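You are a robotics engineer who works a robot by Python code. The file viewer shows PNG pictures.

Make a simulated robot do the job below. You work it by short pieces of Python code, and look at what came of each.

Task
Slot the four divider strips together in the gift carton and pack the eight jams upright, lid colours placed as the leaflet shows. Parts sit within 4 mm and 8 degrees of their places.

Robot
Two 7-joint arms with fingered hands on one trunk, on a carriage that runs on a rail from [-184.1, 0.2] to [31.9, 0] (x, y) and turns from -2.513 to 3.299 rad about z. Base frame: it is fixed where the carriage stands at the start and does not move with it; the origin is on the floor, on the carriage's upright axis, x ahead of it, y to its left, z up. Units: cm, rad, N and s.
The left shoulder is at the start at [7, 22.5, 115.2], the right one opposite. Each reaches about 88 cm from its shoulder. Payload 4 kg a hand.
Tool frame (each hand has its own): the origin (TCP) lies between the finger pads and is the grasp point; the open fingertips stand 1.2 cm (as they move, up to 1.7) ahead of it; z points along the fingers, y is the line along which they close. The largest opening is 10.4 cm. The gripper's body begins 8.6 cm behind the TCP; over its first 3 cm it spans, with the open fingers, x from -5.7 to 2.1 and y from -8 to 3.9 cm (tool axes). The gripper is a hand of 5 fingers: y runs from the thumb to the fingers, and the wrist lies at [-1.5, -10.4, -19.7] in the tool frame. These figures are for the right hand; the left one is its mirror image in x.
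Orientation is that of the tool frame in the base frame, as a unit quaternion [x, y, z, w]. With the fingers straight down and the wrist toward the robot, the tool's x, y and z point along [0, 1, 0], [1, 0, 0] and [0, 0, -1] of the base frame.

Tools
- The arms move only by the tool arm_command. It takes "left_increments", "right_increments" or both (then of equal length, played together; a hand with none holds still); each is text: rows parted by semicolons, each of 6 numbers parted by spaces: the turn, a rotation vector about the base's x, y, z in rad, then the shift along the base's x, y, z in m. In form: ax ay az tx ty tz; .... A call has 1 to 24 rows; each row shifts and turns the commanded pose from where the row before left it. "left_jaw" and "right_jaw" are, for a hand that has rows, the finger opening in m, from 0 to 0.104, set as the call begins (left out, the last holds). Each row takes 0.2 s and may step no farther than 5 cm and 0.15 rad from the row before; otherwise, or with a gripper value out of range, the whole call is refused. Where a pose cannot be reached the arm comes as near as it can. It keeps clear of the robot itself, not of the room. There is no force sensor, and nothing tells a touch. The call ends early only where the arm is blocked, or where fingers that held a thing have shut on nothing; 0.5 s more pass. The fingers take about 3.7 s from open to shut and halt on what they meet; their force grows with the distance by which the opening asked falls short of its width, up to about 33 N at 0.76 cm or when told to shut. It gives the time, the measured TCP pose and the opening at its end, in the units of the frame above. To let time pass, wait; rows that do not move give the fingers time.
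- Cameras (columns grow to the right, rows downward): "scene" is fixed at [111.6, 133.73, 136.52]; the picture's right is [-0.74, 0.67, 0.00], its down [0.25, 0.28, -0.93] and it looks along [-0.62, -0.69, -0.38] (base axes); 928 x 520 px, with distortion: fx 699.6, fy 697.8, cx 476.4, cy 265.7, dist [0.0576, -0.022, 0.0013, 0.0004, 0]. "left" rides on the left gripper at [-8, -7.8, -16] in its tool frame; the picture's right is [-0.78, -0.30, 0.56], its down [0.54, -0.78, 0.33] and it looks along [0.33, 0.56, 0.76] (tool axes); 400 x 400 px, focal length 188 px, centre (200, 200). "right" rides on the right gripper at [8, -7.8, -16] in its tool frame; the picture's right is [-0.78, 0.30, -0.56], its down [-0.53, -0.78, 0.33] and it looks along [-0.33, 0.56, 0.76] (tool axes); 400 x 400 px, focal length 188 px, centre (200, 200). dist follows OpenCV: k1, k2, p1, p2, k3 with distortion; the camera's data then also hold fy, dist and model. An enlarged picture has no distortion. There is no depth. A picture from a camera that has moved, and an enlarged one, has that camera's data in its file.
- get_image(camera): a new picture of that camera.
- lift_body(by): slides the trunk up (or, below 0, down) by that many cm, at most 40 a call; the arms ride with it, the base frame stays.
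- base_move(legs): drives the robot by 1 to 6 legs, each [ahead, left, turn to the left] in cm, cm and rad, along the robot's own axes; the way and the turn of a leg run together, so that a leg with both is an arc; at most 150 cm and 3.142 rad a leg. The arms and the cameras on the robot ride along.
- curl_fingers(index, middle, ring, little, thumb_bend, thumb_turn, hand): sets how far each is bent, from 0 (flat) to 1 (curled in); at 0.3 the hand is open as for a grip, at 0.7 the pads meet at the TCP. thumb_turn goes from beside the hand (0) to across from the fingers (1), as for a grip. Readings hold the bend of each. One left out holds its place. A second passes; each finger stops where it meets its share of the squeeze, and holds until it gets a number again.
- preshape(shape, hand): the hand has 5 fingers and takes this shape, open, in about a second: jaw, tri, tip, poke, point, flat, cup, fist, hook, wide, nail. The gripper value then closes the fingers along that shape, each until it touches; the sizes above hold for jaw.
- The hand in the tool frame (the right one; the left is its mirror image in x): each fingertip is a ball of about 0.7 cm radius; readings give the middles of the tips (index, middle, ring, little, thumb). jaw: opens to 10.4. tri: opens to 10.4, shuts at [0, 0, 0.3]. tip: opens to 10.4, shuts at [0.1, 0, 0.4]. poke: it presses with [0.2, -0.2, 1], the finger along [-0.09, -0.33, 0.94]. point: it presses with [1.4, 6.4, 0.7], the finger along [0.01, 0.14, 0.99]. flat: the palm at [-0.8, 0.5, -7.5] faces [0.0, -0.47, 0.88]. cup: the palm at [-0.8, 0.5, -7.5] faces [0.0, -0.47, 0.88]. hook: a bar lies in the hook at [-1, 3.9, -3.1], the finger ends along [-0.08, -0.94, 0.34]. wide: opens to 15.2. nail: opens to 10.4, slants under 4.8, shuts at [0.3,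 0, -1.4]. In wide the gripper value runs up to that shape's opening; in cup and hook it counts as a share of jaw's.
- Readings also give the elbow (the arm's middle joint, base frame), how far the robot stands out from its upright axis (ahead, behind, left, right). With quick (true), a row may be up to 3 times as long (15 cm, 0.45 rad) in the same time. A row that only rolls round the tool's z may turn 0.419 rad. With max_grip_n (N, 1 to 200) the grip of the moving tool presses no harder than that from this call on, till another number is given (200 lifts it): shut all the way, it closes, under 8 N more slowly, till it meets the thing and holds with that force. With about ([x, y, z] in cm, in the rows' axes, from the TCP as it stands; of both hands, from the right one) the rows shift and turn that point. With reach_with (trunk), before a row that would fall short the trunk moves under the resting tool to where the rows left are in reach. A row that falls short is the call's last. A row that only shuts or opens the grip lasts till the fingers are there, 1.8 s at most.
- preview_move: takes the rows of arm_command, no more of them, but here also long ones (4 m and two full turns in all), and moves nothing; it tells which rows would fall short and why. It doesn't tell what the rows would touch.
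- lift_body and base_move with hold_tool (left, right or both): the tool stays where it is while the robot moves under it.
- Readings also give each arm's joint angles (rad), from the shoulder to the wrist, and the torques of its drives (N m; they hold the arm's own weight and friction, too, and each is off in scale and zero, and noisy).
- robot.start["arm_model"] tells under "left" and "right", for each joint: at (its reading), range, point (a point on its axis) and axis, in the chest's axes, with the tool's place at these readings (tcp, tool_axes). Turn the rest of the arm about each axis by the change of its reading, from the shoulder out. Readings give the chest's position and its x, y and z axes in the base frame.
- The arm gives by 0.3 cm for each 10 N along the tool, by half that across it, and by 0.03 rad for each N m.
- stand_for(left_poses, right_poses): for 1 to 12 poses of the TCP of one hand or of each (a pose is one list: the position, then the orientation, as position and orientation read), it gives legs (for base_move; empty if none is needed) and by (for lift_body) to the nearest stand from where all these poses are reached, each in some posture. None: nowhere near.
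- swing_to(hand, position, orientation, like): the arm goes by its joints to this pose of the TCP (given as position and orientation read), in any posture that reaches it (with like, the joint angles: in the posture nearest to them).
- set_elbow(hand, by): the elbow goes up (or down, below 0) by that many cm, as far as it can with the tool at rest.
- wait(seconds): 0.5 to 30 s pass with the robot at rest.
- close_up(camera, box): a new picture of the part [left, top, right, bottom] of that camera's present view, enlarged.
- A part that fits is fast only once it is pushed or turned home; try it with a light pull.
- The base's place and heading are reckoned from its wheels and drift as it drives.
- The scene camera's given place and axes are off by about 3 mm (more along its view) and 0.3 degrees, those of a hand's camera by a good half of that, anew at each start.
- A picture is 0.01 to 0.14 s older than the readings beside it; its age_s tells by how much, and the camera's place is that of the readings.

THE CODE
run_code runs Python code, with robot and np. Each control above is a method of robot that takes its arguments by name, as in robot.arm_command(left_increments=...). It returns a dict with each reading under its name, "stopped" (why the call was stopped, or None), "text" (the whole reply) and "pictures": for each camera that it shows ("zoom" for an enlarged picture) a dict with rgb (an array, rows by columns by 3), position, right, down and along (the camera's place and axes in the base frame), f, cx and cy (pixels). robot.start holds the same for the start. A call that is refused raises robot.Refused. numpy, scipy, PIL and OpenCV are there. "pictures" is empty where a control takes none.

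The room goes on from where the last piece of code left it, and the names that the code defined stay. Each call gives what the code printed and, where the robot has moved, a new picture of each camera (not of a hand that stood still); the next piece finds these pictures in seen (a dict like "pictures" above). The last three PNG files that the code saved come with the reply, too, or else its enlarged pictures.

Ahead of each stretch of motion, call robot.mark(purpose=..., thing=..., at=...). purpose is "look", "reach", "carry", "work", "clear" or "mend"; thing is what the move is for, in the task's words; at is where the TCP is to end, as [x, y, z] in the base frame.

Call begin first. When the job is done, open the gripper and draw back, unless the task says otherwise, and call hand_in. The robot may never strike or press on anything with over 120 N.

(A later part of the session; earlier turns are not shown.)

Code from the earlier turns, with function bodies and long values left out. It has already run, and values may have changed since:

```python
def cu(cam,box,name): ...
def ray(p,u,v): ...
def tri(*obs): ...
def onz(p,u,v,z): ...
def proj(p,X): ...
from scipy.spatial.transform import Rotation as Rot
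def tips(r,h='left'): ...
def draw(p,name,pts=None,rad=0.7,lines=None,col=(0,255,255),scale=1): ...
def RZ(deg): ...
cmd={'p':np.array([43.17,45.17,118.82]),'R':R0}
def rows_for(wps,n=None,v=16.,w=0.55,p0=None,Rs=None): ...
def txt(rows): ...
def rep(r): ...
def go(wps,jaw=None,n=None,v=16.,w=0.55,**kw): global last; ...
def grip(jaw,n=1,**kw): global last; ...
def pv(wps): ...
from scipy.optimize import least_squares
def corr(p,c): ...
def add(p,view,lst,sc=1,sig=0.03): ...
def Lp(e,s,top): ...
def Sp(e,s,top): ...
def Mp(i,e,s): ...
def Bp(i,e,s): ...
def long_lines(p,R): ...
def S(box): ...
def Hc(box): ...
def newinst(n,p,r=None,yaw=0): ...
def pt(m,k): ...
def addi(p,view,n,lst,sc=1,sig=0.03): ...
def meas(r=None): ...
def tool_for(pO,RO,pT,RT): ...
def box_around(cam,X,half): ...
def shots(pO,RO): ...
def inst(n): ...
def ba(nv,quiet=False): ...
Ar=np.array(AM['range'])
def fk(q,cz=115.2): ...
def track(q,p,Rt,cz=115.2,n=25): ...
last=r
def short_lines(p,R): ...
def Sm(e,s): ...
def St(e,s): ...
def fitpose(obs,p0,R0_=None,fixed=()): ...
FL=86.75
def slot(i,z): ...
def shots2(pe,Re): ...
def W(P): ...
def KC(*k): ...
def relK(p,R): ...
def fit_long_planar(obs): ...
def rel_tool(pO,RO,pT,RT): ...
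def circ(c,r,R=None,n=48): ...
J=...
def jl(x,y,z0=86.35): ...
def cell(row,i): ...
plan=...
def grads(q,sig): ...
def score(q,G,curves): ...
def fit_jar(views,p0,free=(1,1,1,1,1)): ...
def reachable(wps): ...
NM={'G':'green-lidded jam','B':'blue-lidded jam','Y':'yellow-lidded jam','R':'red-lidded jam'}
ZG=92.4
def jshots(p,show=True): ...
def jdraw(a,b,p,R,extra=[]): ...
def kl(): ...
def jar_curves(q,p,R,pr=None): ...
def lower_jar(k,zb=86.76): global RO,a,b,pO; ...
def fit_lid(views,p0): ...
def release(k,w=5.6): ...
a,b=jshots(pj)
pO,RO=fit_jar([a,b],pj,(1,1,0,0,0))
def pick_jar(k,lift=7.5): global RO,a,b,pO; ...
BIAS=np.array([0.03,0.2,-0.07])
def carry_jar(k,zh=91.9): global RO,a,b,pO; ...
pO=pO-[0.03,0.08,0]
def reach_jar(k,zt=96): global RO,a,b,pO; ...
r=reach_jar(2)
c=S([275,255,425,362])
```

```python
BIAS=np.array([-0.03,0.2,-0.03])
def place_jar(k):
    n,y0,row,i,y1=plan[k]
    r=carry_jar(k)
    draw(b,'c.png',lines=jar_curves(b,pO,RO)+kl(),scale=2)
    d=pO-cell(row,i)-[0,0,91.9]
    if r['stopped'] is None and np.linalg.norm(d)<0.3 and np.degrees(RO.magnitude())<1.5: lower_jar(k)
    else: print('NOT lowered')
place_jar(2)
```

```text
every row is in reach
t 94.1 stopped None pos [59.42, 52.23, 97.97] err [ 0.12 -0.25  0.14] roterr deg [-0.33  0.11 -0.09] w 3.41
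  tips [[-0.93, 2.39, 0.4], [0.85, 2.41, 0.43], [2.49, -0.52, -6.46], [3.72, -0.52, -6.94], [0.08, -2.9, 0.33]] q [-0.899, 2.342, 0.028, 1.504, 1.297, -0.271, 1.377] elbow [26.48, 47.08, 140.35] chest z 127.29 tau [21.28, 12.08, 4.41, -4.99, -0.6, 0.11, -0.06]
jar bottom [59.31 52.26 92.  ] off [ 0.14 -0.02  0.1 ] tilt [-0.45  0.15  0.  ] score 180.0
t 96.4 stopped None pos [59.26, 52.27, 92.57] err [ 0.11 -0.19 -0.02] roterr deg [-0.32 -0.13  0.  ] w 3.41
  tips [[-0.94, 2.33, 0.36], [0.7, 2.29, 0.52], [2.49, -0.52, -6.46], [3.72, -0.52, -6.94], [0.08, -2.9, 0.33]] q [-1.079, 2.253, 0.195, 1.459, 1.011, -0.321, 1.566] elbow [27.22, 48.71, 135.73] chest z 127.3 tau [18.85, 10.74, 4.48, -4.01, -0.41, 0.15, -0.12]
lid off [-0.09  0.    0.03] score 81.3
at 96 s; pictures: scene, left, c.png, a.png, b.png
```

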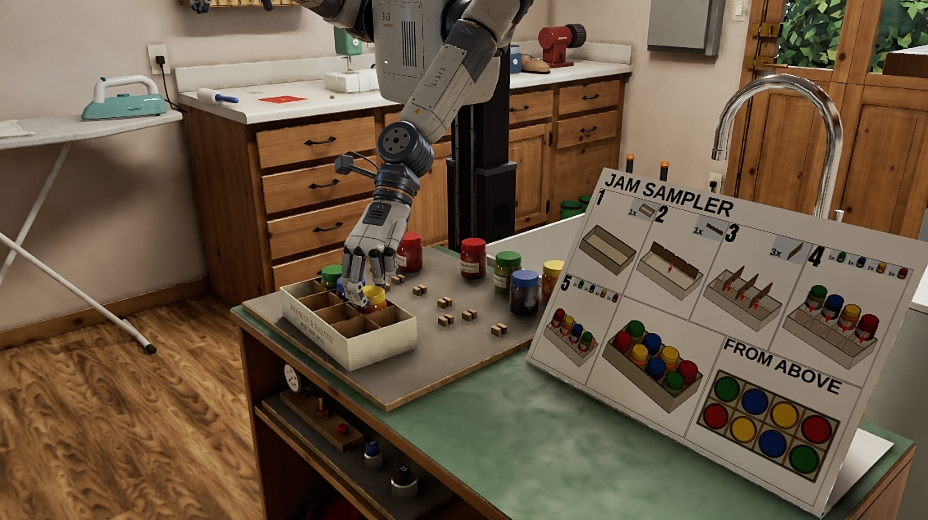

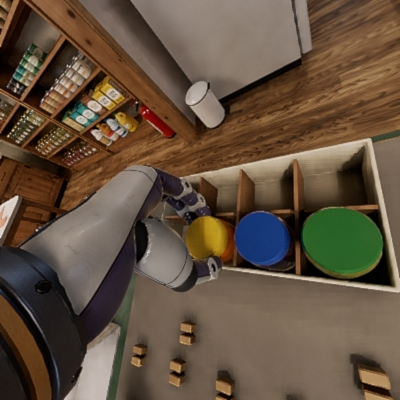

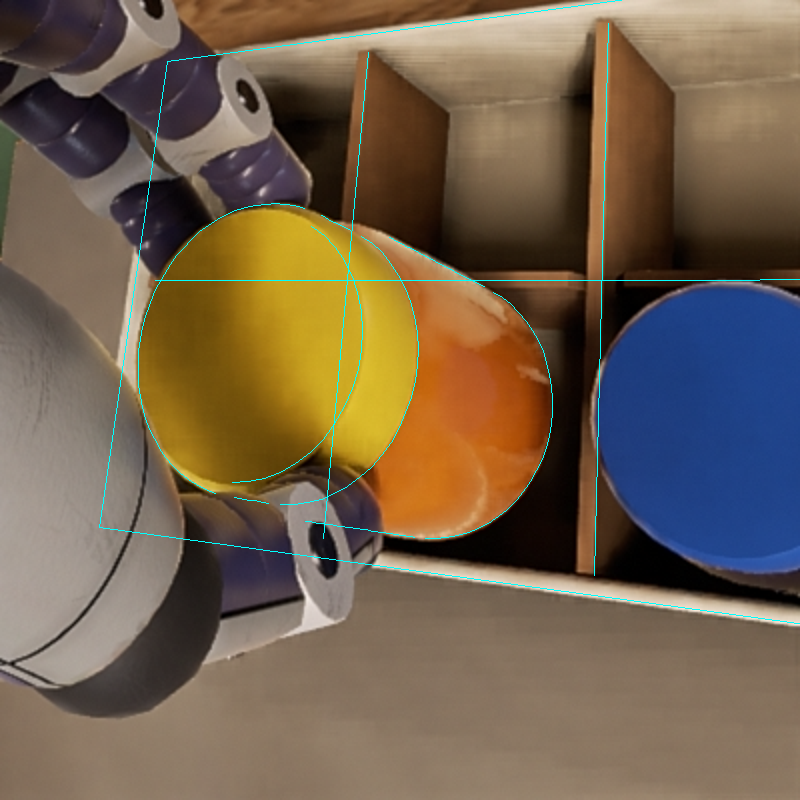

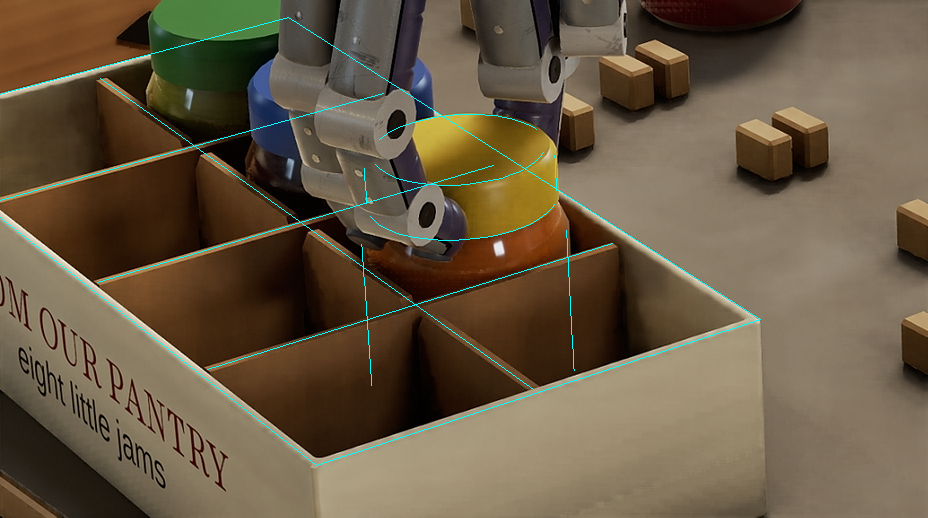

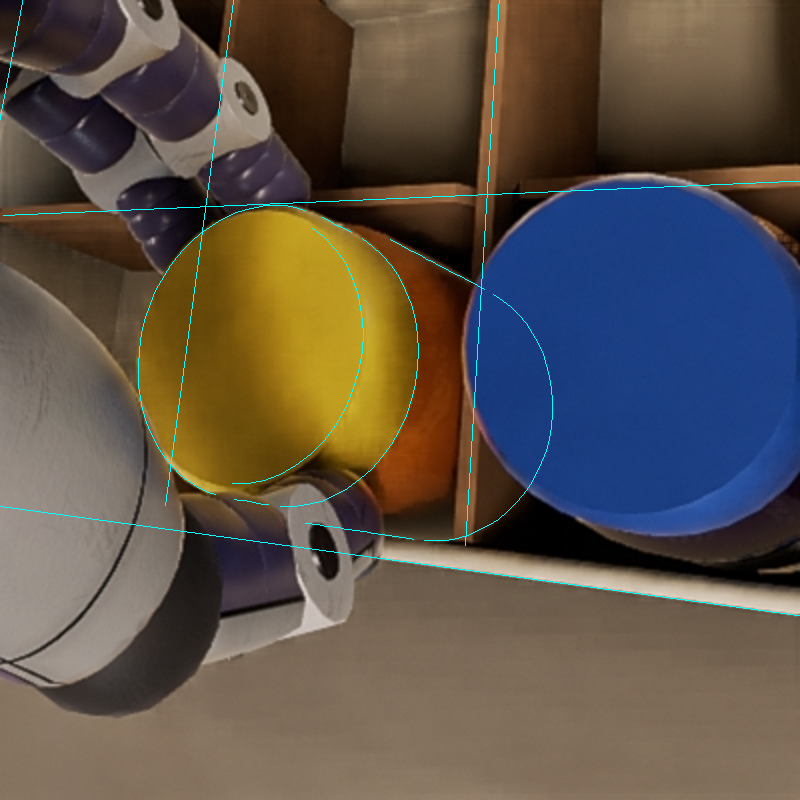

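```python
def check(k):
    c=S([275,255,425,362]);draw(c,'c.png',lines=kl()+[circ(cell(pl[2],pl[3])+[0,0,FL+6.45],2.0) for pl in plan[:k+1]])
def next_jar(k,w=5.8):
    release(k-1,w)
    r=reach_jar(k);check(k-1)
    assert r['stopped'] is None
    pick_jar(k)
ZG=92.5
plan[3]=('R2',5,0,3,5)
next_jar(3)
```

```text
t 97.9 stopped None pos [59.26, 52.34, 92.52] err [ 0.11 -0.12 -0.07] roterr deg [-0.32 -0.13  0.  ] w 5.77
  tips [[-0.85, 3.59, 0.4], [0.89, 3.58, 0.35], [2.52, -0.62, -5.68], [3.72, -0.78, -6.28], [0.02, -3.65, 0.3]] q [-1.08, 2.25, 0.201, 1.461, 1.002, -0.325, 1.571] elbow [27.13, 48.8, 135.81] chest z 127.29 tau [19.95, 10.14, 4.59, -4.0, -0.5, 0.04, -0.11]
every row is in reach
t 101.1 stopped None pos [32.56, 46.08, 92.64] err [ 0.02 -0.17  0.14] roterr deg [-0.4  -0.1   0.19] w 5.77
  tips [[-0.85, 3.59, 0.4], [0.89, 3.58, 0.35], [2.49, -0.66, -5.61], [3.61, -0.84, -6.26], [0.02, -3.65, 0.3]] q [0.365, 1.946, -1.257, 2.248, 0.059, -0.368, 1.705] elbow [3.82, 54.65, 137.26] chest z 127.22 tau [3.88, 19.14, 5.14, 0.89, -0.44, -0.02, -0.15]
jar bottom [32.49 46.09 86.35] off [0.03 0.04 0.  ] tilt [0. 0. 0.] score 158.8
shift [-0.07  0.01 -0.  ]
t 102.8 stopped None pos [32.61, 46.11, 92.59] err [ 0.07 -0.14  0.09] roterr deg [-0.49 -0.02  0.19] w 3.6
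  tips [[-0.87, 2.37, 0.4], [0.87, 2.39, 0.4], [2.53, -0.67, -6.1], [3.68, -0.8, -6.72], [0.01, -2.69, 0.27]] q [0.365, 1.944, -1.255, 2.248, 0.059, -0.368, 1.705] elbow [3.82, 54.65, 137.26] chest z 127.21 tau [4.0, 20.31, 5.2, 1.11, -0.44, -0.01, -0.14]
t 104.4 stopped None pos [32.59, 46.08, 100.09] err [ 0.05 -0.17  0.09] roterr deg [-0.49 -0.02  0.19] w 3.55
  tips [[-0.87, 2.37, 0.4], [0.87, 2.39, 0.4], [2.57, -0.4, -6.65], [3.72, -0.69, -6.97], [0.01, -2.69, 0.27]] q [0.286, 2.189, -1.084, 2.342, 0.251, -0.253, 1.676] elbow [2.87, 51.18, 145.06] chest z 127.3 tau [5.12, 19.5, 5.0, -0.18, -0.33, 0.06, -0.07]
jar bottom [32.48 46.08 93.78] off [-0.02 -0.01 -0.07] tilt [ 0.02 -0.14  0.  ] score 184.7
in hand [ 0.06 -0.11  6.31]
at 104 s; pictures: scene, left, c.png, a.png, b.png
```

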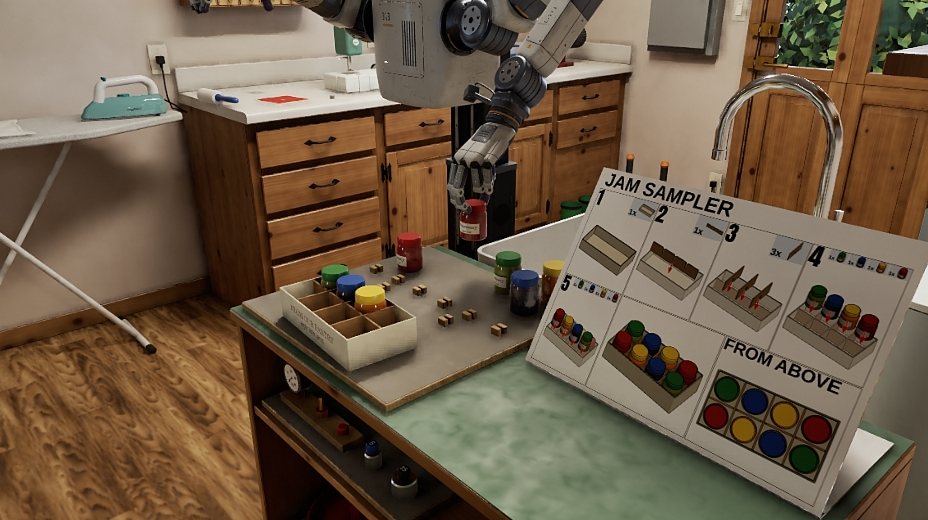

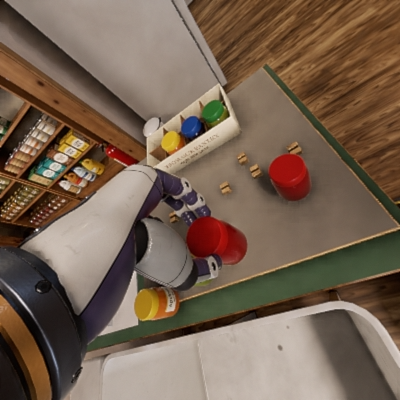

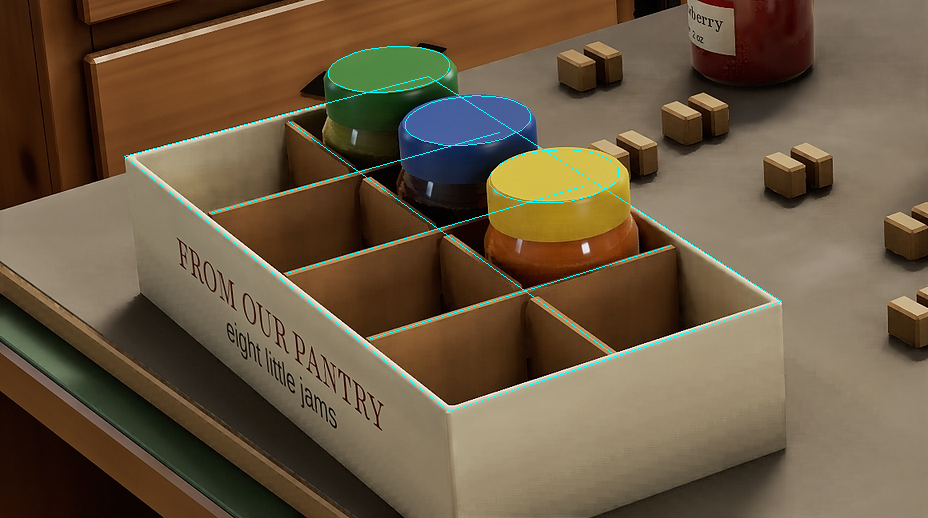

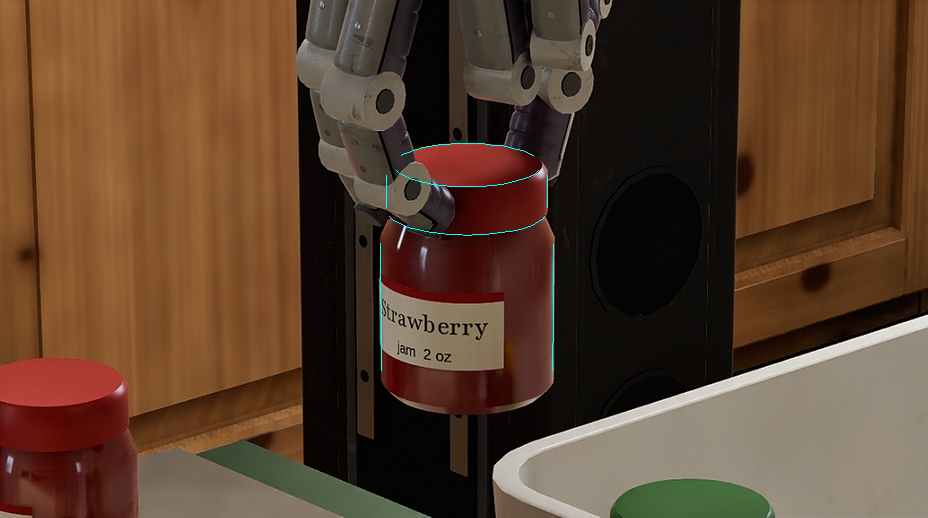

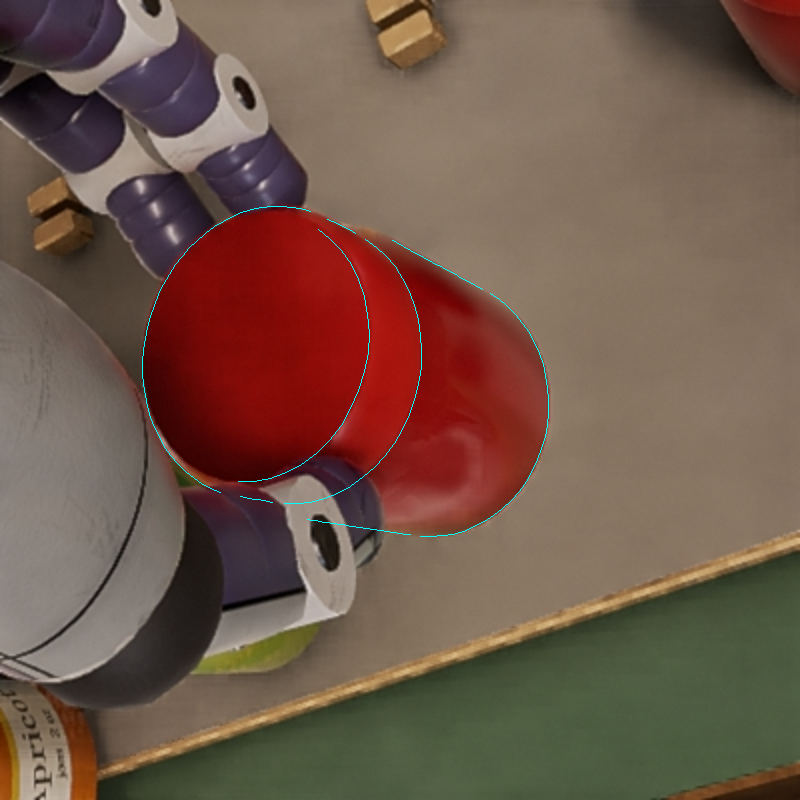

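```python
BIAS=np.array([-0.1,0.2,-0.03]);ZG=92.42
place_jar(3)
```

```text
every row is in reach
t 107.2 stopped None pos [59.72, 57.93, 98.25] err [ 0.13 -0.05  0.07] roterr deg [-0.06 -0.2   0.11] w 3.56
  tips [[-0.87, 2.37, 0.4], [0.87, 2.39, 0.4], [2.57, -0.4, -6.65], [3.72, -0.69, -6.97], [0.01, -2.69, 0.27]] q [-0.979, 2.384, -0.18, 1.236, 0.614, 0.312, 1.883] elbow [28.3, 46.34, 139.24] chest z 127.02 tau [21.8, 13.33, 2.41, -6.59, 0.32, -0.14, -0.11]
jar bottom [59.63 57.98 92.06] off [0.06 0.21 0.16] tilt [-0.07 -0.02  0.  ] score 185.3
t 109.6 stopped None pos [59.5, 57.68, 93.06] err [-0.03 -0.08  0.18] roterr deg [-0.11 -0.21  0.11] w 3.56
  tips [[-0.87, 2.37, 0.4], [0.87, 2.39, 0.4], [2.57, -0.4, -6.65], [3.72, -0.69, -6.97], [0.01, -2.69, 0.27]] q [-1.131, 2.318, -0.03, 1.189, 0.625, 0.248, 1.803] elbow [28.97, 47.14, 135.41] chest z 127.02 tau [20.85, 9.52, 3.1, -5.53, 0.05, -0.15, -0.13]
lid off [-0.04 -0.03  0.08] score 93.4
at 110 s; pictures: scene, left, c.png, a.png, b.png
```

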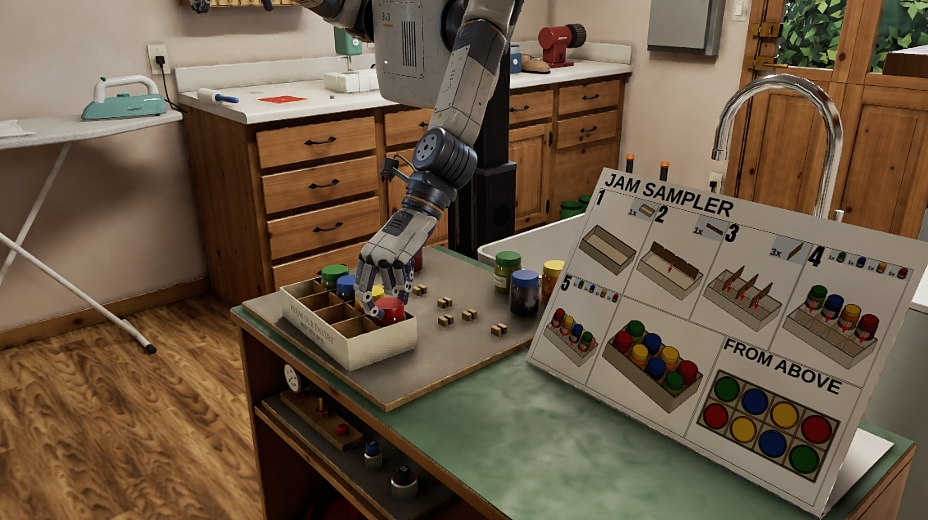

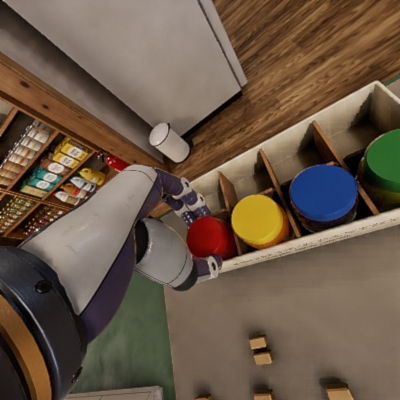

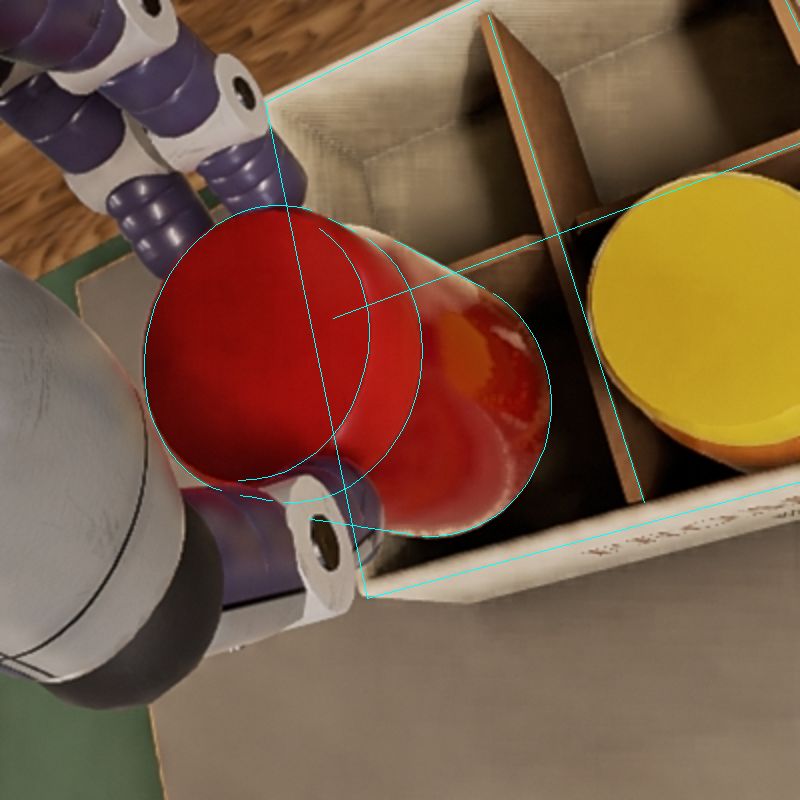

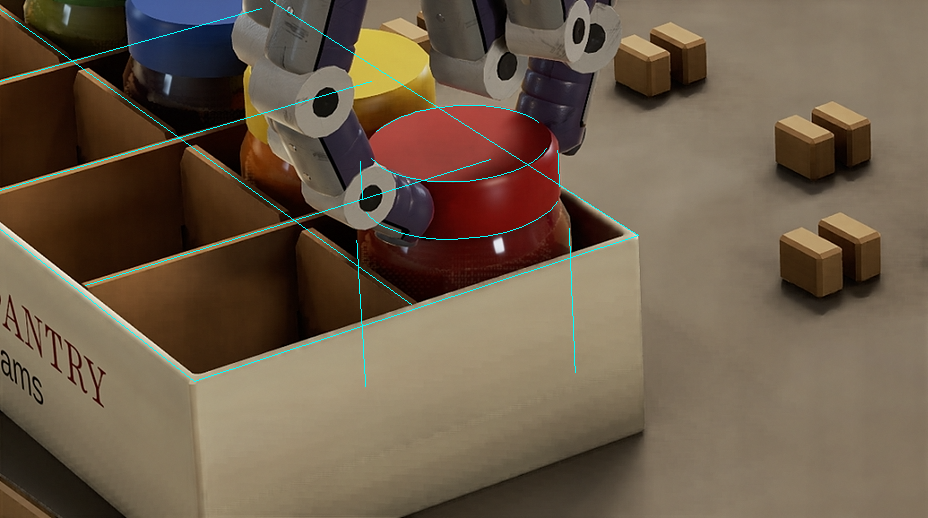

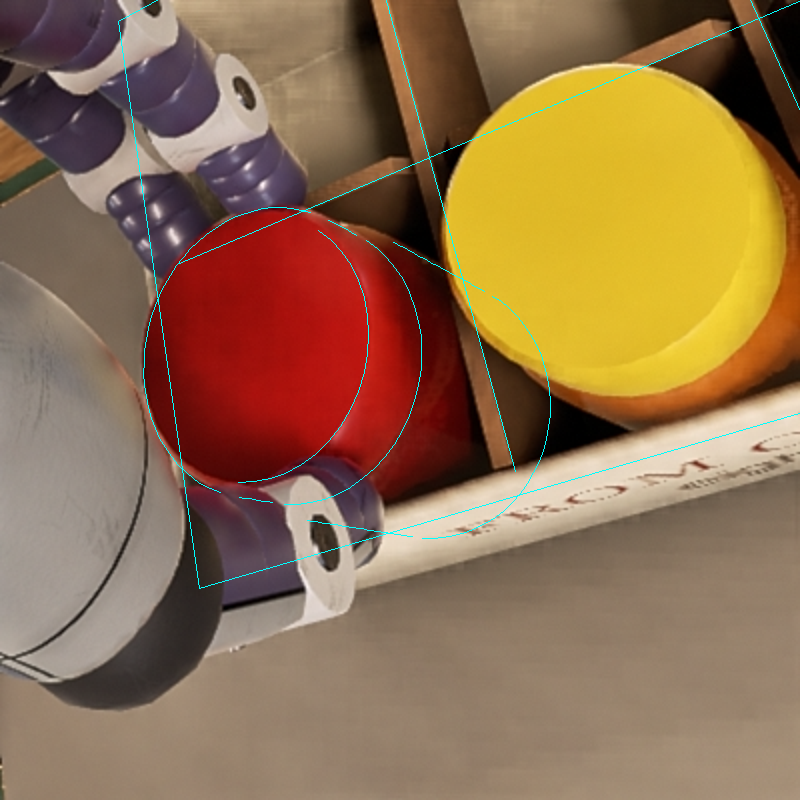

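```python
def carry_jar(k,zh=91.9):
    global pO,RO,a,b
    n,y0,row,i,y1=plan[k]
    D=Rot.from_euler('z',y1-y0,degrees=True)*Rot.from_rotvec(0.8*RO.as_rotvec()).inv()
    p=cell(row,i)+[0,0,zh]+D.apply(meas()[0]-pO)+BIAS;q=D*cmd['R']
    wps=[(p+[0,0,95.6-zh],q),(p,q)]
    assert reachable(wps+[(p-[0,0,zh-86.7],q)])
    r=go(wps,v=16)
    pj=cell(row,i)+[0,0,zh];a,b=jshots(pj);pO,RO=fit_jar([a,b],pj);jdraw(a,b,pO,RO,kl())
    return r
def next_jar(k,w=5.8):
    release(k-1,w)
    r=reach_jar(k,96.3);check(k-1)
    assert r['stopped'] is None
    pick_jar(k,8)
BIAS=np.array([-0.07,0.17,-0.05])
next_jar(4)
```

```text
t 111.0 stopped None pos [59.49, 57.69, 93.05] err [-0.04 -0.07  0.17] roterr deg [-0.11 -0.21  0.11] w 5.84
  tips [[-0.87, 3.62, 0.43], [0.92, 3.73, 0.44], [2.51, -0.72, -5.64], [3.7, -0.79, -6.34], [0.03, -3.75, 0.31]] q [-1.131, 2.318, -0.031, 1.187, 0.625, 0.248, 1.803] elbow [28.97, 47.14, 135.41] chest z 127.02 tau [20.43, 9.73, 2.68, -5.74, 0.08, -0.09, -0.12]
left hand would fall short: row 6 (row 6: joint 1, 2 at its end (1 is at the shoulder); short by 0.4 cm and 0.0 rad; another posture of the arm reaches the last pose; with reach_with the robot looks for a place from which the rows are in reach)
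Traceback (most recent call last):
  File "code58", line 17, in <module>
    next_jar(4)
    ~~~~~~~~^^^
  File "code58", line 13, in next_jar
    r=reach_jar(k,96.3);check(k-1)
  File "code54", line 5, in reach_jar
    assert reachable(wps+[((x,y,99.9),RZ(y0)),(cell(row,i)+[0,0,100.5],RZ(y1)),(cell(row,i)+[0,0,92.8],RZ(y1))])
           ~~~~~~~~~^^^^^^^^^^^^^^^^^^^^^^^^^^^^^^^^^^^^^^^^^^^^^^^^^^^^^^^^^^^^^^^^^^^^^^^^^^^^^^^^^^^^^^^^^^^^
AssertionError
at 111 s; pictures: scene, left
```

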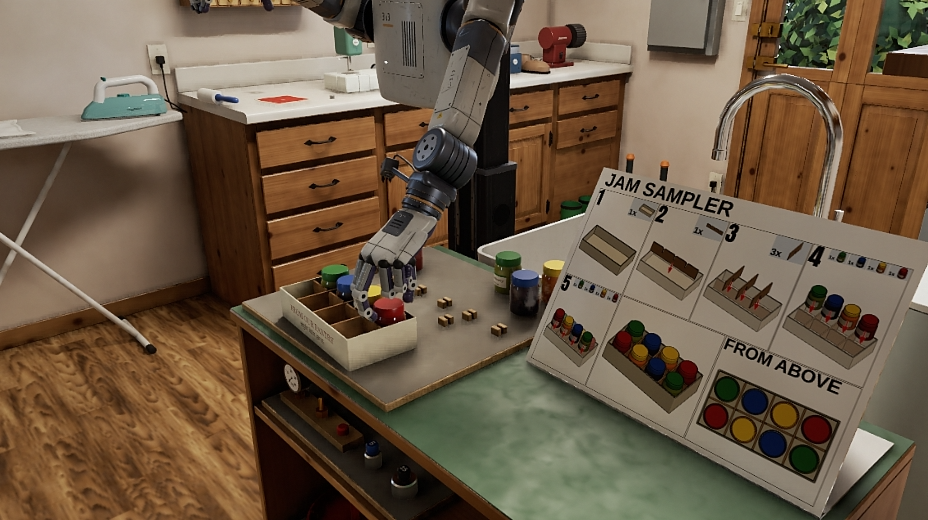

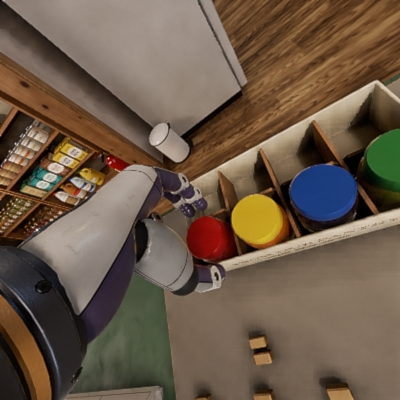

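```python
def elbow_to(q,z,cz=127.2):
    q=np.array(q,float);p,Q,_,_=fk(q,cz)
    for _ in range(400):
        pc,Qc,P,A=fk(q,cz);Jm=np.r_[np.cross(A,pc-P).T/100,A.T];nv=np.linalg.svd(Jm)[2][-1]
        dz=fk(q+0.01*nv,cz)[2][3][2]-P[3][2]
        if abs(P[3][2]-z)<0.3: break
        q=track(q+0.02*nv*np.sign(dz*(z-P[3][2])),p,Q,cz,2)
    return q
q1_=track(last['left_joint angles'],(*J['R1'],96.3),RZ(5),127.2);print(q1_,fk(q1_,127.2)[2][3])
for ze in (112,106,102):
    qq=elbow_to(q1_,ze);print('elbow',ze,qq,fk(qq,127.2)[2][3])
    for n,y0,row,i,y1 in plan[4:]:
        for p_,yy in (((*J[n],96.3),y0),((*J[n],92.35),y0),((*J[n],100.4),y0),(cell(row,i)+[0,0,101.6],y1),(cell(row,i)+[0,0,92.8],y1),(cell(row,i)+[0,0,96.3],y1)):
            qq=track(qq,p_,RZ(yy),127.2)
            if p_[2]<93: print('  ',n,np.array(p_),qq,fk(qq,127.2)[2][3])
```

```text
[-0.4   1.97 -0.29  2.39  0.35 -0.69  1.75] [ 13.7   54.01 138.25]
elbow 112 [ 2.65  2.07 -2.86  2.39  0.67 -1.22  0.72] [  1.26  52.56 112.26]
   R1 [39.26 35.87 92.35] [ 2.65  2.12 -2.97  2.33  0.57 -1.13  0.71] [  0.5   51.61 110.75]
   R1 [63.82 40.97 92.8 ] [ 3.79  2.44 -3.66  1.47  0.32 -1.44  1.01] [ 24.5   43.75 107.14]
   Y2 [29.6  63.32 92.35] [ 2.24  2.35 -2.24  1.93  0.82 -1.01  0.47] [ -9.95  47.89 112.11]
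   Y2 [64.21 46.4  92.8 ] [ 1.82  0.84 -2.5   1.37  1.09 -0.75  1.64] [ 30.33  46.92 131.58]
   B2 [36.36 62.81 92.35] [ 2.26  2.08 -2.41  1.85  0.76 -0.97  0.8 ] [ -4.01  52.79 116.19]
   B2 [64.61 51.89 92.8 ] [ 1.77  0.9  -2.44  1.23  1.17 -0.68  1.44] [ 29.06  48.28 130.17]
   G2 [32.48 55.04 92.35] [ 2.11  2.18 -2.37  2.15  0.59 -1.05  1.  ] [ -8.07  51.14 116.59]
   G2 [65.   57.38 92.8 ] [ 1.69  0.94 -2.35  1.06  1.31 -0.63  1.19] [ 28.34  49.02 128.28]
elbow 106 [ 2.76  2.29 -2.85  2.39  0.65 -1.36  0.53] [  0.71  48.55 106.18]
   R1 [39.26 35.87 92.35] [ 2.73  2.34 -2.91  2.33  0.56 -1.26  0.5 ] [ -0.64  47.27 105.11]
   R1 [63.82 40.97 92.8 ] [ 3.74  2.52 -3.52  1.47  0.23 -1.46  0.92] [ 24.43  41.69 105.11]
   Y2 [29.6  63.32 92.35] [ 2.41  2.44 -2.23  1.93  0.78 -1.13  0.34] [ -8.74  45.55 107.68]
   Y2 [64.21 46.4  92.8 ] [ 3.78  2.41 -3.56  1.37  0.34 -1.35  0.89] [ 23.92  44.51 107.47]
   B2 [36.36 62.81 92.35] [ 2.48  2.22 -2.44  1.85  0.71 -1.1   0.63] [ -3.8   50.28 110.72]
   B2 [64.61 51.89 92.8 ] [ 1.87  0.8  -2.7   1.23  1.29 -0.56  1.51] [ 30.84  46.19 132.71]
   G2 [32.48 55.04 92.35] [ 3.33  1.19 -4.24  2.15  0.28 -0.64  2.07] [  5.87  54.7  138.23]
   G2 [65.   57.38 92.8 ] [ 1.87  0.7  -2.96  1.06  1.75 -0.35  1.21] [ 32.64  44.15 133.  ]
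elbow 102 [ 2.84  2.45 -2.82  2.39  0.61 -1.47  0.38] [  1.07  44.69 102.05]
   R1 [39.26 35.87 92.35] [ 2.78  2.5  -2.86  2.33  0.54 -1.35  0.34] [ -0.7   43.25 101.32]
   R1 [63.82 40.97 92.8 ] [ 3.71  2.6  -3.4   1.47  0.14 -1.48  0.83] [ 24.5   39.5  103.44]
   Y2 [29.6  63.32 92.35] [ 2.55  2.53 -2.21  1.93  0.73 -1.23  0.23] [ -6.99  43.44 104.27]
   Y2 [64.21 46.4  92.8 ] [ 3.78  2.42 -3.55  1.37  0.34 -1.36  0.88] [ 23.92  44.34 107.29]
   B2 [36.36 62.81 92.35] [ 2.5   2.24 -2.44  1.85  0.7  -1.11  0.62] [ -3.73  50.04 110.28]
   B2 [64.61 51.89 92.8 ] [ 1.89  0.77 -2.74  1.23  1.31 -0.53  1.53] [ 31.23  45.67 133.18]
   G2 [32.48 55.04 92.35] [ 3.29  1.18 -4.22  2.15  0.27 -0.63  2.09] [  6.28  54.61 138.52]
   G2 [65.   57.38 92.8 ] [ 1.87  0.67 -3.02  1.06  1.83 -0.31  1.19] [ 33.19  43.4  133.32]
at 111 s; pictures: none, as the robot has not moved
```

```python
def seq(pl):
    w=[(np.r_[cmd['p'][:2],96.3],None)]
    for n,y0,row,i,y1 in pl:
        w+=[((*J[n],92.4),RZ(y0)),((*J[n],100.4),RZ(y0)),(cell(row,i)+[0,0,101.6],RZ(y1)),(cell(row,i)+[0.5,0,92.0],RZ(y1))]
    return w
for y in (-49,-40,33,41): print(y,end=' ');reachable(seq([('R1',min(y,5),1,0,y)]))
for k in (5,6,7): print(plan[k],end=' ');reachable(seq([plan[k]]))
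# margin of the shoulder limits in the present posture
def margin(p,yaw,cz):
    q=track(last['left_joint angles'],p,RZ(yaw),cz);best=(-9,None)
    for sgn in(1,-1):
        qq=q.copy();prev=None
        for _ in range(50):
            pc,Qc,P,A=fk(qq,cz);Jm=np.r_[np.cross(A,pc-P).T/100,A.T];nv=np.linalg.svd(Jm)[2][-1]
            nv=nv*sgn if prev is None else nv*np.sign(nv@prev);prev=nv
            m=min((qq-Ar[:,0])[:4].min(),(Ar[:,1]-qq)[:4].min())
            if m>best[0]: best=(m,qq.copy())
            qq=track(qq+0.05*nv,p,RZ(yaw),cz,2)
    return round(best[0],3)
for cz in(127,123,120):
    print(cz,[[margin(cell(1,i)+[0,0,92.8],y,cz) for y in((-49,41) if i<2 else (41,))] for i in range(4)])
```

```text
-49 left hand would fall short: row 5 (row 5: joint 1, 2 at its end (1 is at the shoulder); short by 5.8 cm and 0.0 rad; another posture of the arm reaches the last pose; with reach_with the robot looks for a place from which the rows are in reach)
-40 left hand would fall short: row 5 (row 5: joint 1, 2 at its end (1 is at the shoulder); short by 3.8 cm and 0.0 rad; another posture of the arm reaches the last pose; with reach_with the robot looks for a place from which the rows are in reach)
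33 left hand would fall short: row 5 (row 5: joint 1, 2 at its end (1 is at the shoulder); short by 0.7 cm and 0.0 rad; another posture of the arm reaches the last pose; with reach_with the robot looks for a place from which the rows are in reach)
41 left hand would fall short: row 5 (row 5: joint 1, 2 at its end (1 is at the shoulder); short by 1.6 cm and 0.0 rad; another posture of the arm reaches the last pose; with reach_with the robot looks for a place from which the rows are in reach)
('Y2', 38, 1, 1, 41) left hand would fall short: row 5 (row 5: joint 1, 2 at its end (1 is at the shoulder); short by 1.3 cm and 0.0 rad; another posture of the arm reaches the last pose; with reach_with the robot looks for a place from which the rows are in reach)
('B2', 41, 1, 2, 41) left hand would fall short: row 5 (row 5: joint 1, 2 at its end (1 is at the shoulder); short by 2.2 cm and 0.0 rad; another posture of the arm reaches the last pose; with reach_with the robot looks for a place from which the rows are in reach)
('G2', 41, 1, 3, 41) left hand would fall short: row 5 (row 5: joint 1, 2 at its end (1 is at the shoulder); short by 4.4 cm and 0.0 rad; another posture of the arm reaches the last pose; with reach_with the robot looks for a place from which the rows are in reach)
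127 [[np.float64(-0.14), np.float64(-0.019)], [np.float64(-0.254), np.float64(-0.438)], [np.float64(-0.251)], [np.float64(-0.108)]]
123 [[np.float64(-0.031), np.float64(0.061)], [np.float64(-0.136), np.float64(-0.421)], [np.float64(-0.227)], [np.float64(-0.007)]]
120 [[np.float64(0.041), np.float64(-0.569)], [np.float64(-0.056), np.float64(-0.398)], [np.float64(-0.204)], [np.float64(0.012)]]
at 111 s; pictures: scene
```

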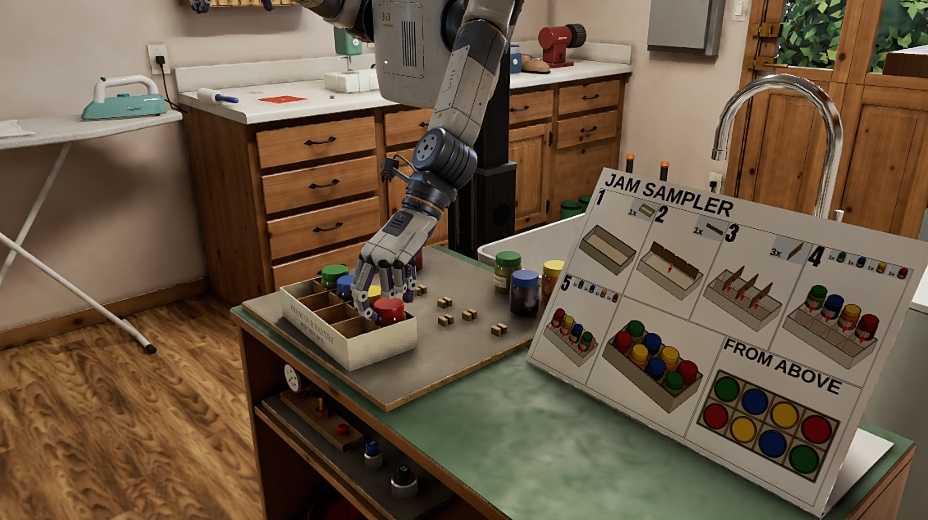

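```python
def ikb(p,Rt,cz,m=0.06,q0=(-1.0,2.4,0.2,1.4,0.8,-0.4,1.7)):
    def res(q):
        pc,Qc,_,_=fk(q,cz);return np.r_[pc-p,30*(Qc*Rt.inv()).as_rotvec()]
    lo=Ar[:,0]+m;lo[1]=1.6
    s=least_squares(res,q0,bounds=(lo,Ar[:,1]-m),max_nfev=40);return round(float(np.linalg.norm(s.fun)),2),s.x
for cz in(127,121,118,115,112):
    print(cz,[ikb(cell(1,i)+[0,0,92.7],RZ(41),cz)[0] for i in range(4)],[ikb(cell(1,i)+[0,0,92.7],RZ(41),cz,0.01)[0] for i in range(4)],
      [ikb(np.array([*J[pl[0]],z]),RZ(pl[1]),cz,q0=(0,2,-0.8,2.2,0.4,-0.4,1.7))[0] for pl in plan[4:] for z in(92.4,100.4)])
for cz in (116,):
    qq=q1_=track(last['left_joint angles'],(*J['R1'],92.4+127-cz),RZ(5),127)
    for n,y0,row,i,y1 in plan[4:]:
        for p_,yy in (((*J[n],92.35),y0),((*J[n],100.4),y0),(cell(row,i)+[0,0,101.6],y1),(cell(row,i)+[0,0,92.8],y1)):
            qq=track(qq,p_,RZ(yy),cz);print('  ',n,np.array(p_),qq,fk(qq,cz)[2][3])
```

```text
127 [2.59, 2.23, 2.67, 3.86] [0.89, 0.71, 1.44, 2.68] [0.0, 0.17, 0.0, 0.23, 0.29, 0.6, 0.24, 0.2]
121 [0.74, 1.43, 0.74, 0.04] [0.22, 1.16, 1.73, 1.06] [0.24, 0.21, 0.01, 0.37, 0.26, 1.42, 0.12, 1.09]
118 [0.37, 1.23, 1.53, 0.0] [0.12, 0.85, 0.0, 3.05] [0.25, 0.15, 0.16, 0.07, 0.25, 0.66, 0.01, 0.38]
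115 [0.24, 0.79, 0.76, 0.0] [0.12, 1.32, 0.13, 0.0] [0.54, 0.12, 0.54, 1.57, 0.91, 0.0, 0.0, 0.74]
112 [0.66, 0.53, 0.66, 0.0] [0.2, 0.3, 1.85, 0.0] [0.22, 0.0, 0.0, 2.35, 1.8, 3.31, 0.08, 0.1]
   R1 [39.26 35.87 92.35] [-0.16  2.26 -0.39  2.45  0.53 -0.52  1.8 ] [ 12.19  49.32 136.34]
   R1 [ 39.26  35.87 100.4 ] [-0.01  2.63 -0.43  2.45  0.77 -0.2   1.8 ] [  9.1   39.82 145.25]
   R1 [ 63.82  40.97 101.6 ] [-0.97  3.45 -0.83  1.55  1.12  0.51  2.84] [ 34.77  13.56 133.57]
   R1 [63.82 40.97 92.8 ] [-1.06  3.36 -0.68  1.56  1.25  0.29  2.7 ] [ 36.93  16.24 130.99]
   Y2 [29.6  63.32 92.35] [ 0.17  2.33 -1.16  2.03  0.38 -0.13  2.03] [  4.01  48.45 137.86]
   Y2 [ 29.6   63.32 100.4 ] [ 0.08  2.58 -1.12  2.03  0.46  0.08  2.09] [  5.6   42.24 143.72]
   Y2 [ 64.21  46.4  101.6 ] [-0.92  3.25 -0.73  1.46  0.89  0.43  2.9 ] [ 34.95  20.3  135.33]
   Y2 [64.21 46.4  92.8 ] [-1.03  3.15 -0.59  1.46  0.94  0.23  2.81] [ 36.99  23.17 132.13]
   B2 [36.36 62.81 92.35] [-0.16  2.36 -0.87  1.95  0.38 -0.16  2.29] [ 12.05  47.56 138.5 ]
   B2 [ 36.36  62.81 100.4 ] [-0.15  2.6  -0.92  1.95  0.45  0.05  2.34] [ 12.45  41.49 143.74]
   B2 [ 64.61  51.89 101.6 ] [-0.93  3.08 -0.7   1.33  0.73  0.44  2.93] [ 35.07  25.83 135.  ]
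   B2 [64.61 51.89 92.8 ] [-1.05  3.   -0.58  1.34  0.77  0.25  2.87] [ 36.9   28.23 131.26]
   G2 [32.48 55.04 92.35] [-0.07  2.44 -0.92  2.26  0.21 -0.36  2.47] [  9.93  45.62 140.83]
   G2 [ 32.48  55.04 100.4 ] [-0.02  2.71 -0.94  2.26  0.29 -0.11  2.5 ] [  8.71  38.14 146.21]
   G2 [ 65.    57.38 101.6 ] [-0.96  2.92 -0.67  1.16  0.58  0.48  2.98] [ 34.84  31.11 133.63]
   G2 [65.   57.38 92.8 ] [-1.09  2.86 -0.57  1.17  0.62  0.31  2.93] [ 36.46  32.93 129.53]
at 111 s; pictures: none, as the robot has not moved
```

```python
def sing_yaw(p,cz=127.1):
    def res(x):
        q=np.r_[0,np.pi/2,x[:5]];pc,Qc,_,_=fk(q,cz);return np.r_[pc-p,30*(Qc*RZ(x[5]).inv()).as_rotvec()]
    s=least_squares(res,[-0.5,2.2,0.4,-0.7,1.2,0]);return s.x,np.linalg.norm(s.fun)
for n in('R1','Y2','B2','G2'):
    print(n,[sing_yaw(np.array([*J[n],z])) for z in(96.3,)])
x,_=sing_yaw(np.array([*J['R1'],96.3]));ys=x[5]
qs=track(track(last['left_joint angles'],np.r_[cmd['p'][:2],96.3],cmd['R'],127.1),(*J['R1'],96.3),RZ(ys),127.1);print(qs,fk(qs,127.1)[2][3])
def elbow_to(q,z,cz=127.1):
    q=np.array(q,float);p,Q,_,_=fk(q,cz);prev=np.array([0,-1,0,0,0,0,0.])
    for _ in range(100):
        pc,Qc,P,A=fk(q,cz);Jm=np.r_[np.cross(A,pc-P).T/100,A.T]
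        if P[3][2]<z: break
        Jp=Jm.T@np.linalg.inv(Jm@Jm.T+1e-4*np.eye(6))
        q=q+0.06*(np.eye(7)-Jp@Jm)@prev+Jp@np.r_[(p-pc)/100,(Q*Qc.inv()).as_rotvec()]
    return q
for ze in (108,103):
  for yy2,yb2,yg2 in ((38,41,41),(15,20,10)):
    qq=elbow_to(qs,ze);print('elbow',ze,qq,fk(qq,127.1)[2][3])
    for (n,_,row,i,y1),y0 in zip(plan[4:],(ys,yy2,yb2,yg2)):
        for p_,yy in (((*J[n],96.3),y0),((*J[n],92.35),y0),((*J[n],100.4),y0),(cell(row,i)+[0,0,101.6],y1),(cell(row,i)+[0,0,92.8],y1),(cell(row,i)+[0,0,96.3],y1)):
            qq=track(qq,p_,RZ(yy),127.1)
            if p_[2]<93: print('  ',n,np.array(p_),qq,fk(qq,127.1)[2][3])
```

```text
R1 [(array([-0.47,  2.42,  0.53, -1.14,  1.51, 19.88]), np.float64(6.056302833016314e-14))]
Y2 [(array([ -0.33,   1.56,   1.38,  -1.86,   2.84, 162.76]), np.float64(3.799912096717316e-13))]
B2 [(array([ -0.39,   1.09,   2.4 ,  -1.4 ,  -1.91, -70.24]), np.float64(2.738659905210626e-14))]
G2 [(array([ -0.35,   1.98,   1.11,  -1.81,   2.62, 124.68]), np.float64(5.305212480745046e-14))]
[-0.57  2.01 -0.1   2.42  0.42 -0.92  1.99] [ 16.47  53.29 138.17]
elbow 108 [-0.32  0.93  0.15  2.42  0.48 -1.48  0.9 ] [  2.66  50.03 107.53]
   R1 [39.26 35.87 92.35] [-0.36  0.89  0.09  2.36  0.38 -1.38  0.89] [  1.29  48.97 106.44]
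   R1 [63.82 40.97 92.8 ] [ 0.62  0.65 -0.42  1.47  0.26 -1.46  0.95] [ 24.46  42.43 105.69]
   Y2 [29.6  63.32 92.35] [-0.78  0.73  0.91  1.93  0.79 -1.1   0.38] [ -9.2  46.3 108.9]
   Y2 [64.21 46.4  92.8 ] [-1.25  2.37  0.5   1.37  1.15 -0.67  1.69] [ 31.38  45.47 133.28]
   B2 [36.36 62.81 92.35] [ 3.67  2.9  -5.06  4.67 -0.07  1.45  2.52] [23.4  28.64 97.89]
   B2 [64.61 51.89 92.8 ] [ 4.04  3.01 -5.54  5.29 -0.51  1.11  3.16] [ 32.54  25.45 104.76]
   G2 [32.48 55.04 92.35] [ 3.52  3.09 -5.08  4.38 -0.    1.53  2.58] [18.77 22.54 95.14]
   G2 [65.   57.38 92.8 ] [ 4.08  2.86 -5.58  5.47 -0.42  1.06  3.15] [ 32.74  30.64 106.34]
elbow 108 [-0.32  0.93  0.15  2.42  0.48 -1.48  0.9 ] [  2.66  50.03 107.53]
   R1 [39.26 35.87 92.35] [-0.36  0.89  0.09  2.36  0.38 -1.38  0.89] [  1.29  48.97 106.44]
   R1 [63.82 40.97 92.8 ] [ 0.62  0.65 -0.42  1.47  0.26 -1.46  0.95] [ 24.46  42.43 105.69]
   Y2 [29.6  63.32 92.35] [-0.81  0.76  0.96  1.81  1.18 -1.02 -0.19] [ -9.23  47.22 110.2 ]
   Y2 [64.21 46.4  92.8 ] [-1.28  2.34  0.56  1.37  1.13 -0.7   1.67] [ 30.92  46.12 132.57]
   B2 [36.36 62.81 92.35] [-0.79  0.98  0.78  1.76  1.07 -0.91  0.15] [ -4.65  51.47 113.49]
   B2 [64.61 51.89 92.8 ] [-1.32  2.28  0.6   1.24  1.22 -0.64  1.47] [ 29.67  47.59 131.13]
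   G2 [32.48 55.04 92.35] [-0.98  0.87  0.86  2.02  1.08 -0.88  0.08] [ -9.6   49.43 114.47]
   G2 [65.   57.38 92.8 ] [-1.42  2.23  0.72  1.06  1.35 -0.6   1.2 ] [ 28.74  48.65 128.9 ]
elbow 103 [-0.26  0.73  0.21  2.42  0.43 -1.57  0.71] [  2.39  45.53 102.43]
   R1 [39.26 35.87 92.35] [-0.33  0.69  0.16  2.36  0.34 -1.45  0.69] [  0.47  44.34 101.8 ]
   R1 [63.82 40.97 92.8 ] [ 0.58  0.56 -0.29  1.47  0.17 -1.48  0.86] [ 24.48  40.2  103.84]
   Y2 [29.6  63.32 92.35] [-0.63  0.64  0.92  1.93  0.75 -1.2   0.26] [ -7.52  44.05 105.08]
   Y2 [64.21 46.4  92.8 ] [ 0.65  0.75 -0.45  1.37  0.37 -1.35  0.91] [ 23.91  44.96 107.88]
   B2 [36.36 62.81 92.35] [-0.7   0.95  0.71  1.85  0.72 -1.08  0.67] [ -3.95  50.87 111.77]
   B2 [64.61 51.89 92.8 ] [-1.29  2.31  0.52  1.24  1.25 -0.6   1.49] [ 30.27  46.89 131.98]
   G2 [32.48 55.04 92.35] [-0.86  0.84  0.73  2.15  0.59 -1.15  0.84] [ -8.44  48.74 111.83]
   G2 [65.   57.38 92.8 ] [-1.37  2.26  0.6   1.06  1.42 -0.55  1.22] [ 29.47  47.94 129.92]
elbow 103 [-0.26  0.73  0.21  2.42  0.43 -1.57  0.71] [  2.39  45.53 102.43]
   R1 [39.26 35.87 92.35] [-0.33  0.69  0.16  2.36  0.34 -1.45  0.69] [  0.47  44.34 101.8 ]
   R1 [63.82 40.97 92.8 ] [ 0.58  0.56 -0.29  1.47  0.17 -1.48  0.86] [ 24.48  40.2  103.84]
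   Y2 [29.6  63.32 92.35] [-0.66  0.69  0.98  1.81  1.1  -1.15 -0.26] [ -7.67  45.35 106.54]
   Y2 [64.21 46.4  92.8 ] [ 0.67  0.78 -0.51  1.37  0.4  -1.34  0.94] [ 23.9   45.63 108.68]
   B2 [36.36 62.81 92.35] [ 3.95  1.29 -4.64  1.76  1.15 -0.28  0.69] [  1.7   55.73 132.36]
   B2 [64.61 51.89 92.8 ] [ 4.11  2.15 -4.2   1.24  0.72 -1.09  1.06] [ 24.16  49.95 116.52]
   G2 [32.48 55.04 92.35] [ 3.94  1.19 -4.73  2.02  0.73 -0.23  0.97] [ -0.84  54.78 134.63]
   G2 [65.   57.38 92.8 ] [ 3.94  2.26 -3.75  1.06  0.6  -1.1   0.75] [ 24.28  48.03 112.63]
at 111 s; pictures: none, as the robot has not moved
```

```python
def seq(pl,dz):
    w=[(np.r_[cmd['p'][:2],96.3],None)]
    for n,y0,row,i,y1 in pl:
        w+=[((*J[n],92.4+dz),RZ(y0)),((*J[n],100.4+dz),RZ(y0)),(cell(row,i)+[0,0,101.6+dz],RZ(y1)),(cell(row,i)+[0.5,0,92.0+dz],RZ(y1))]
    return w
for dz in (6,9,12):
    print(dz,end=' ');reachable(seq(plan[4:],dz))
```

```text
6 every row is in reach
9 every row is in reach
12 left hand would fall short: row 7, 8, 9, 10, 11, 12, 13, 14 (row 7: joint 2 at its end (1 is at the shoulder); short by 1.8 cm and 0.0 rad; another posture of the arm reaches the last pose; with reach_with the robot looks for a place from which the rows are in reach)
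at 111 s; pictures: scene
```

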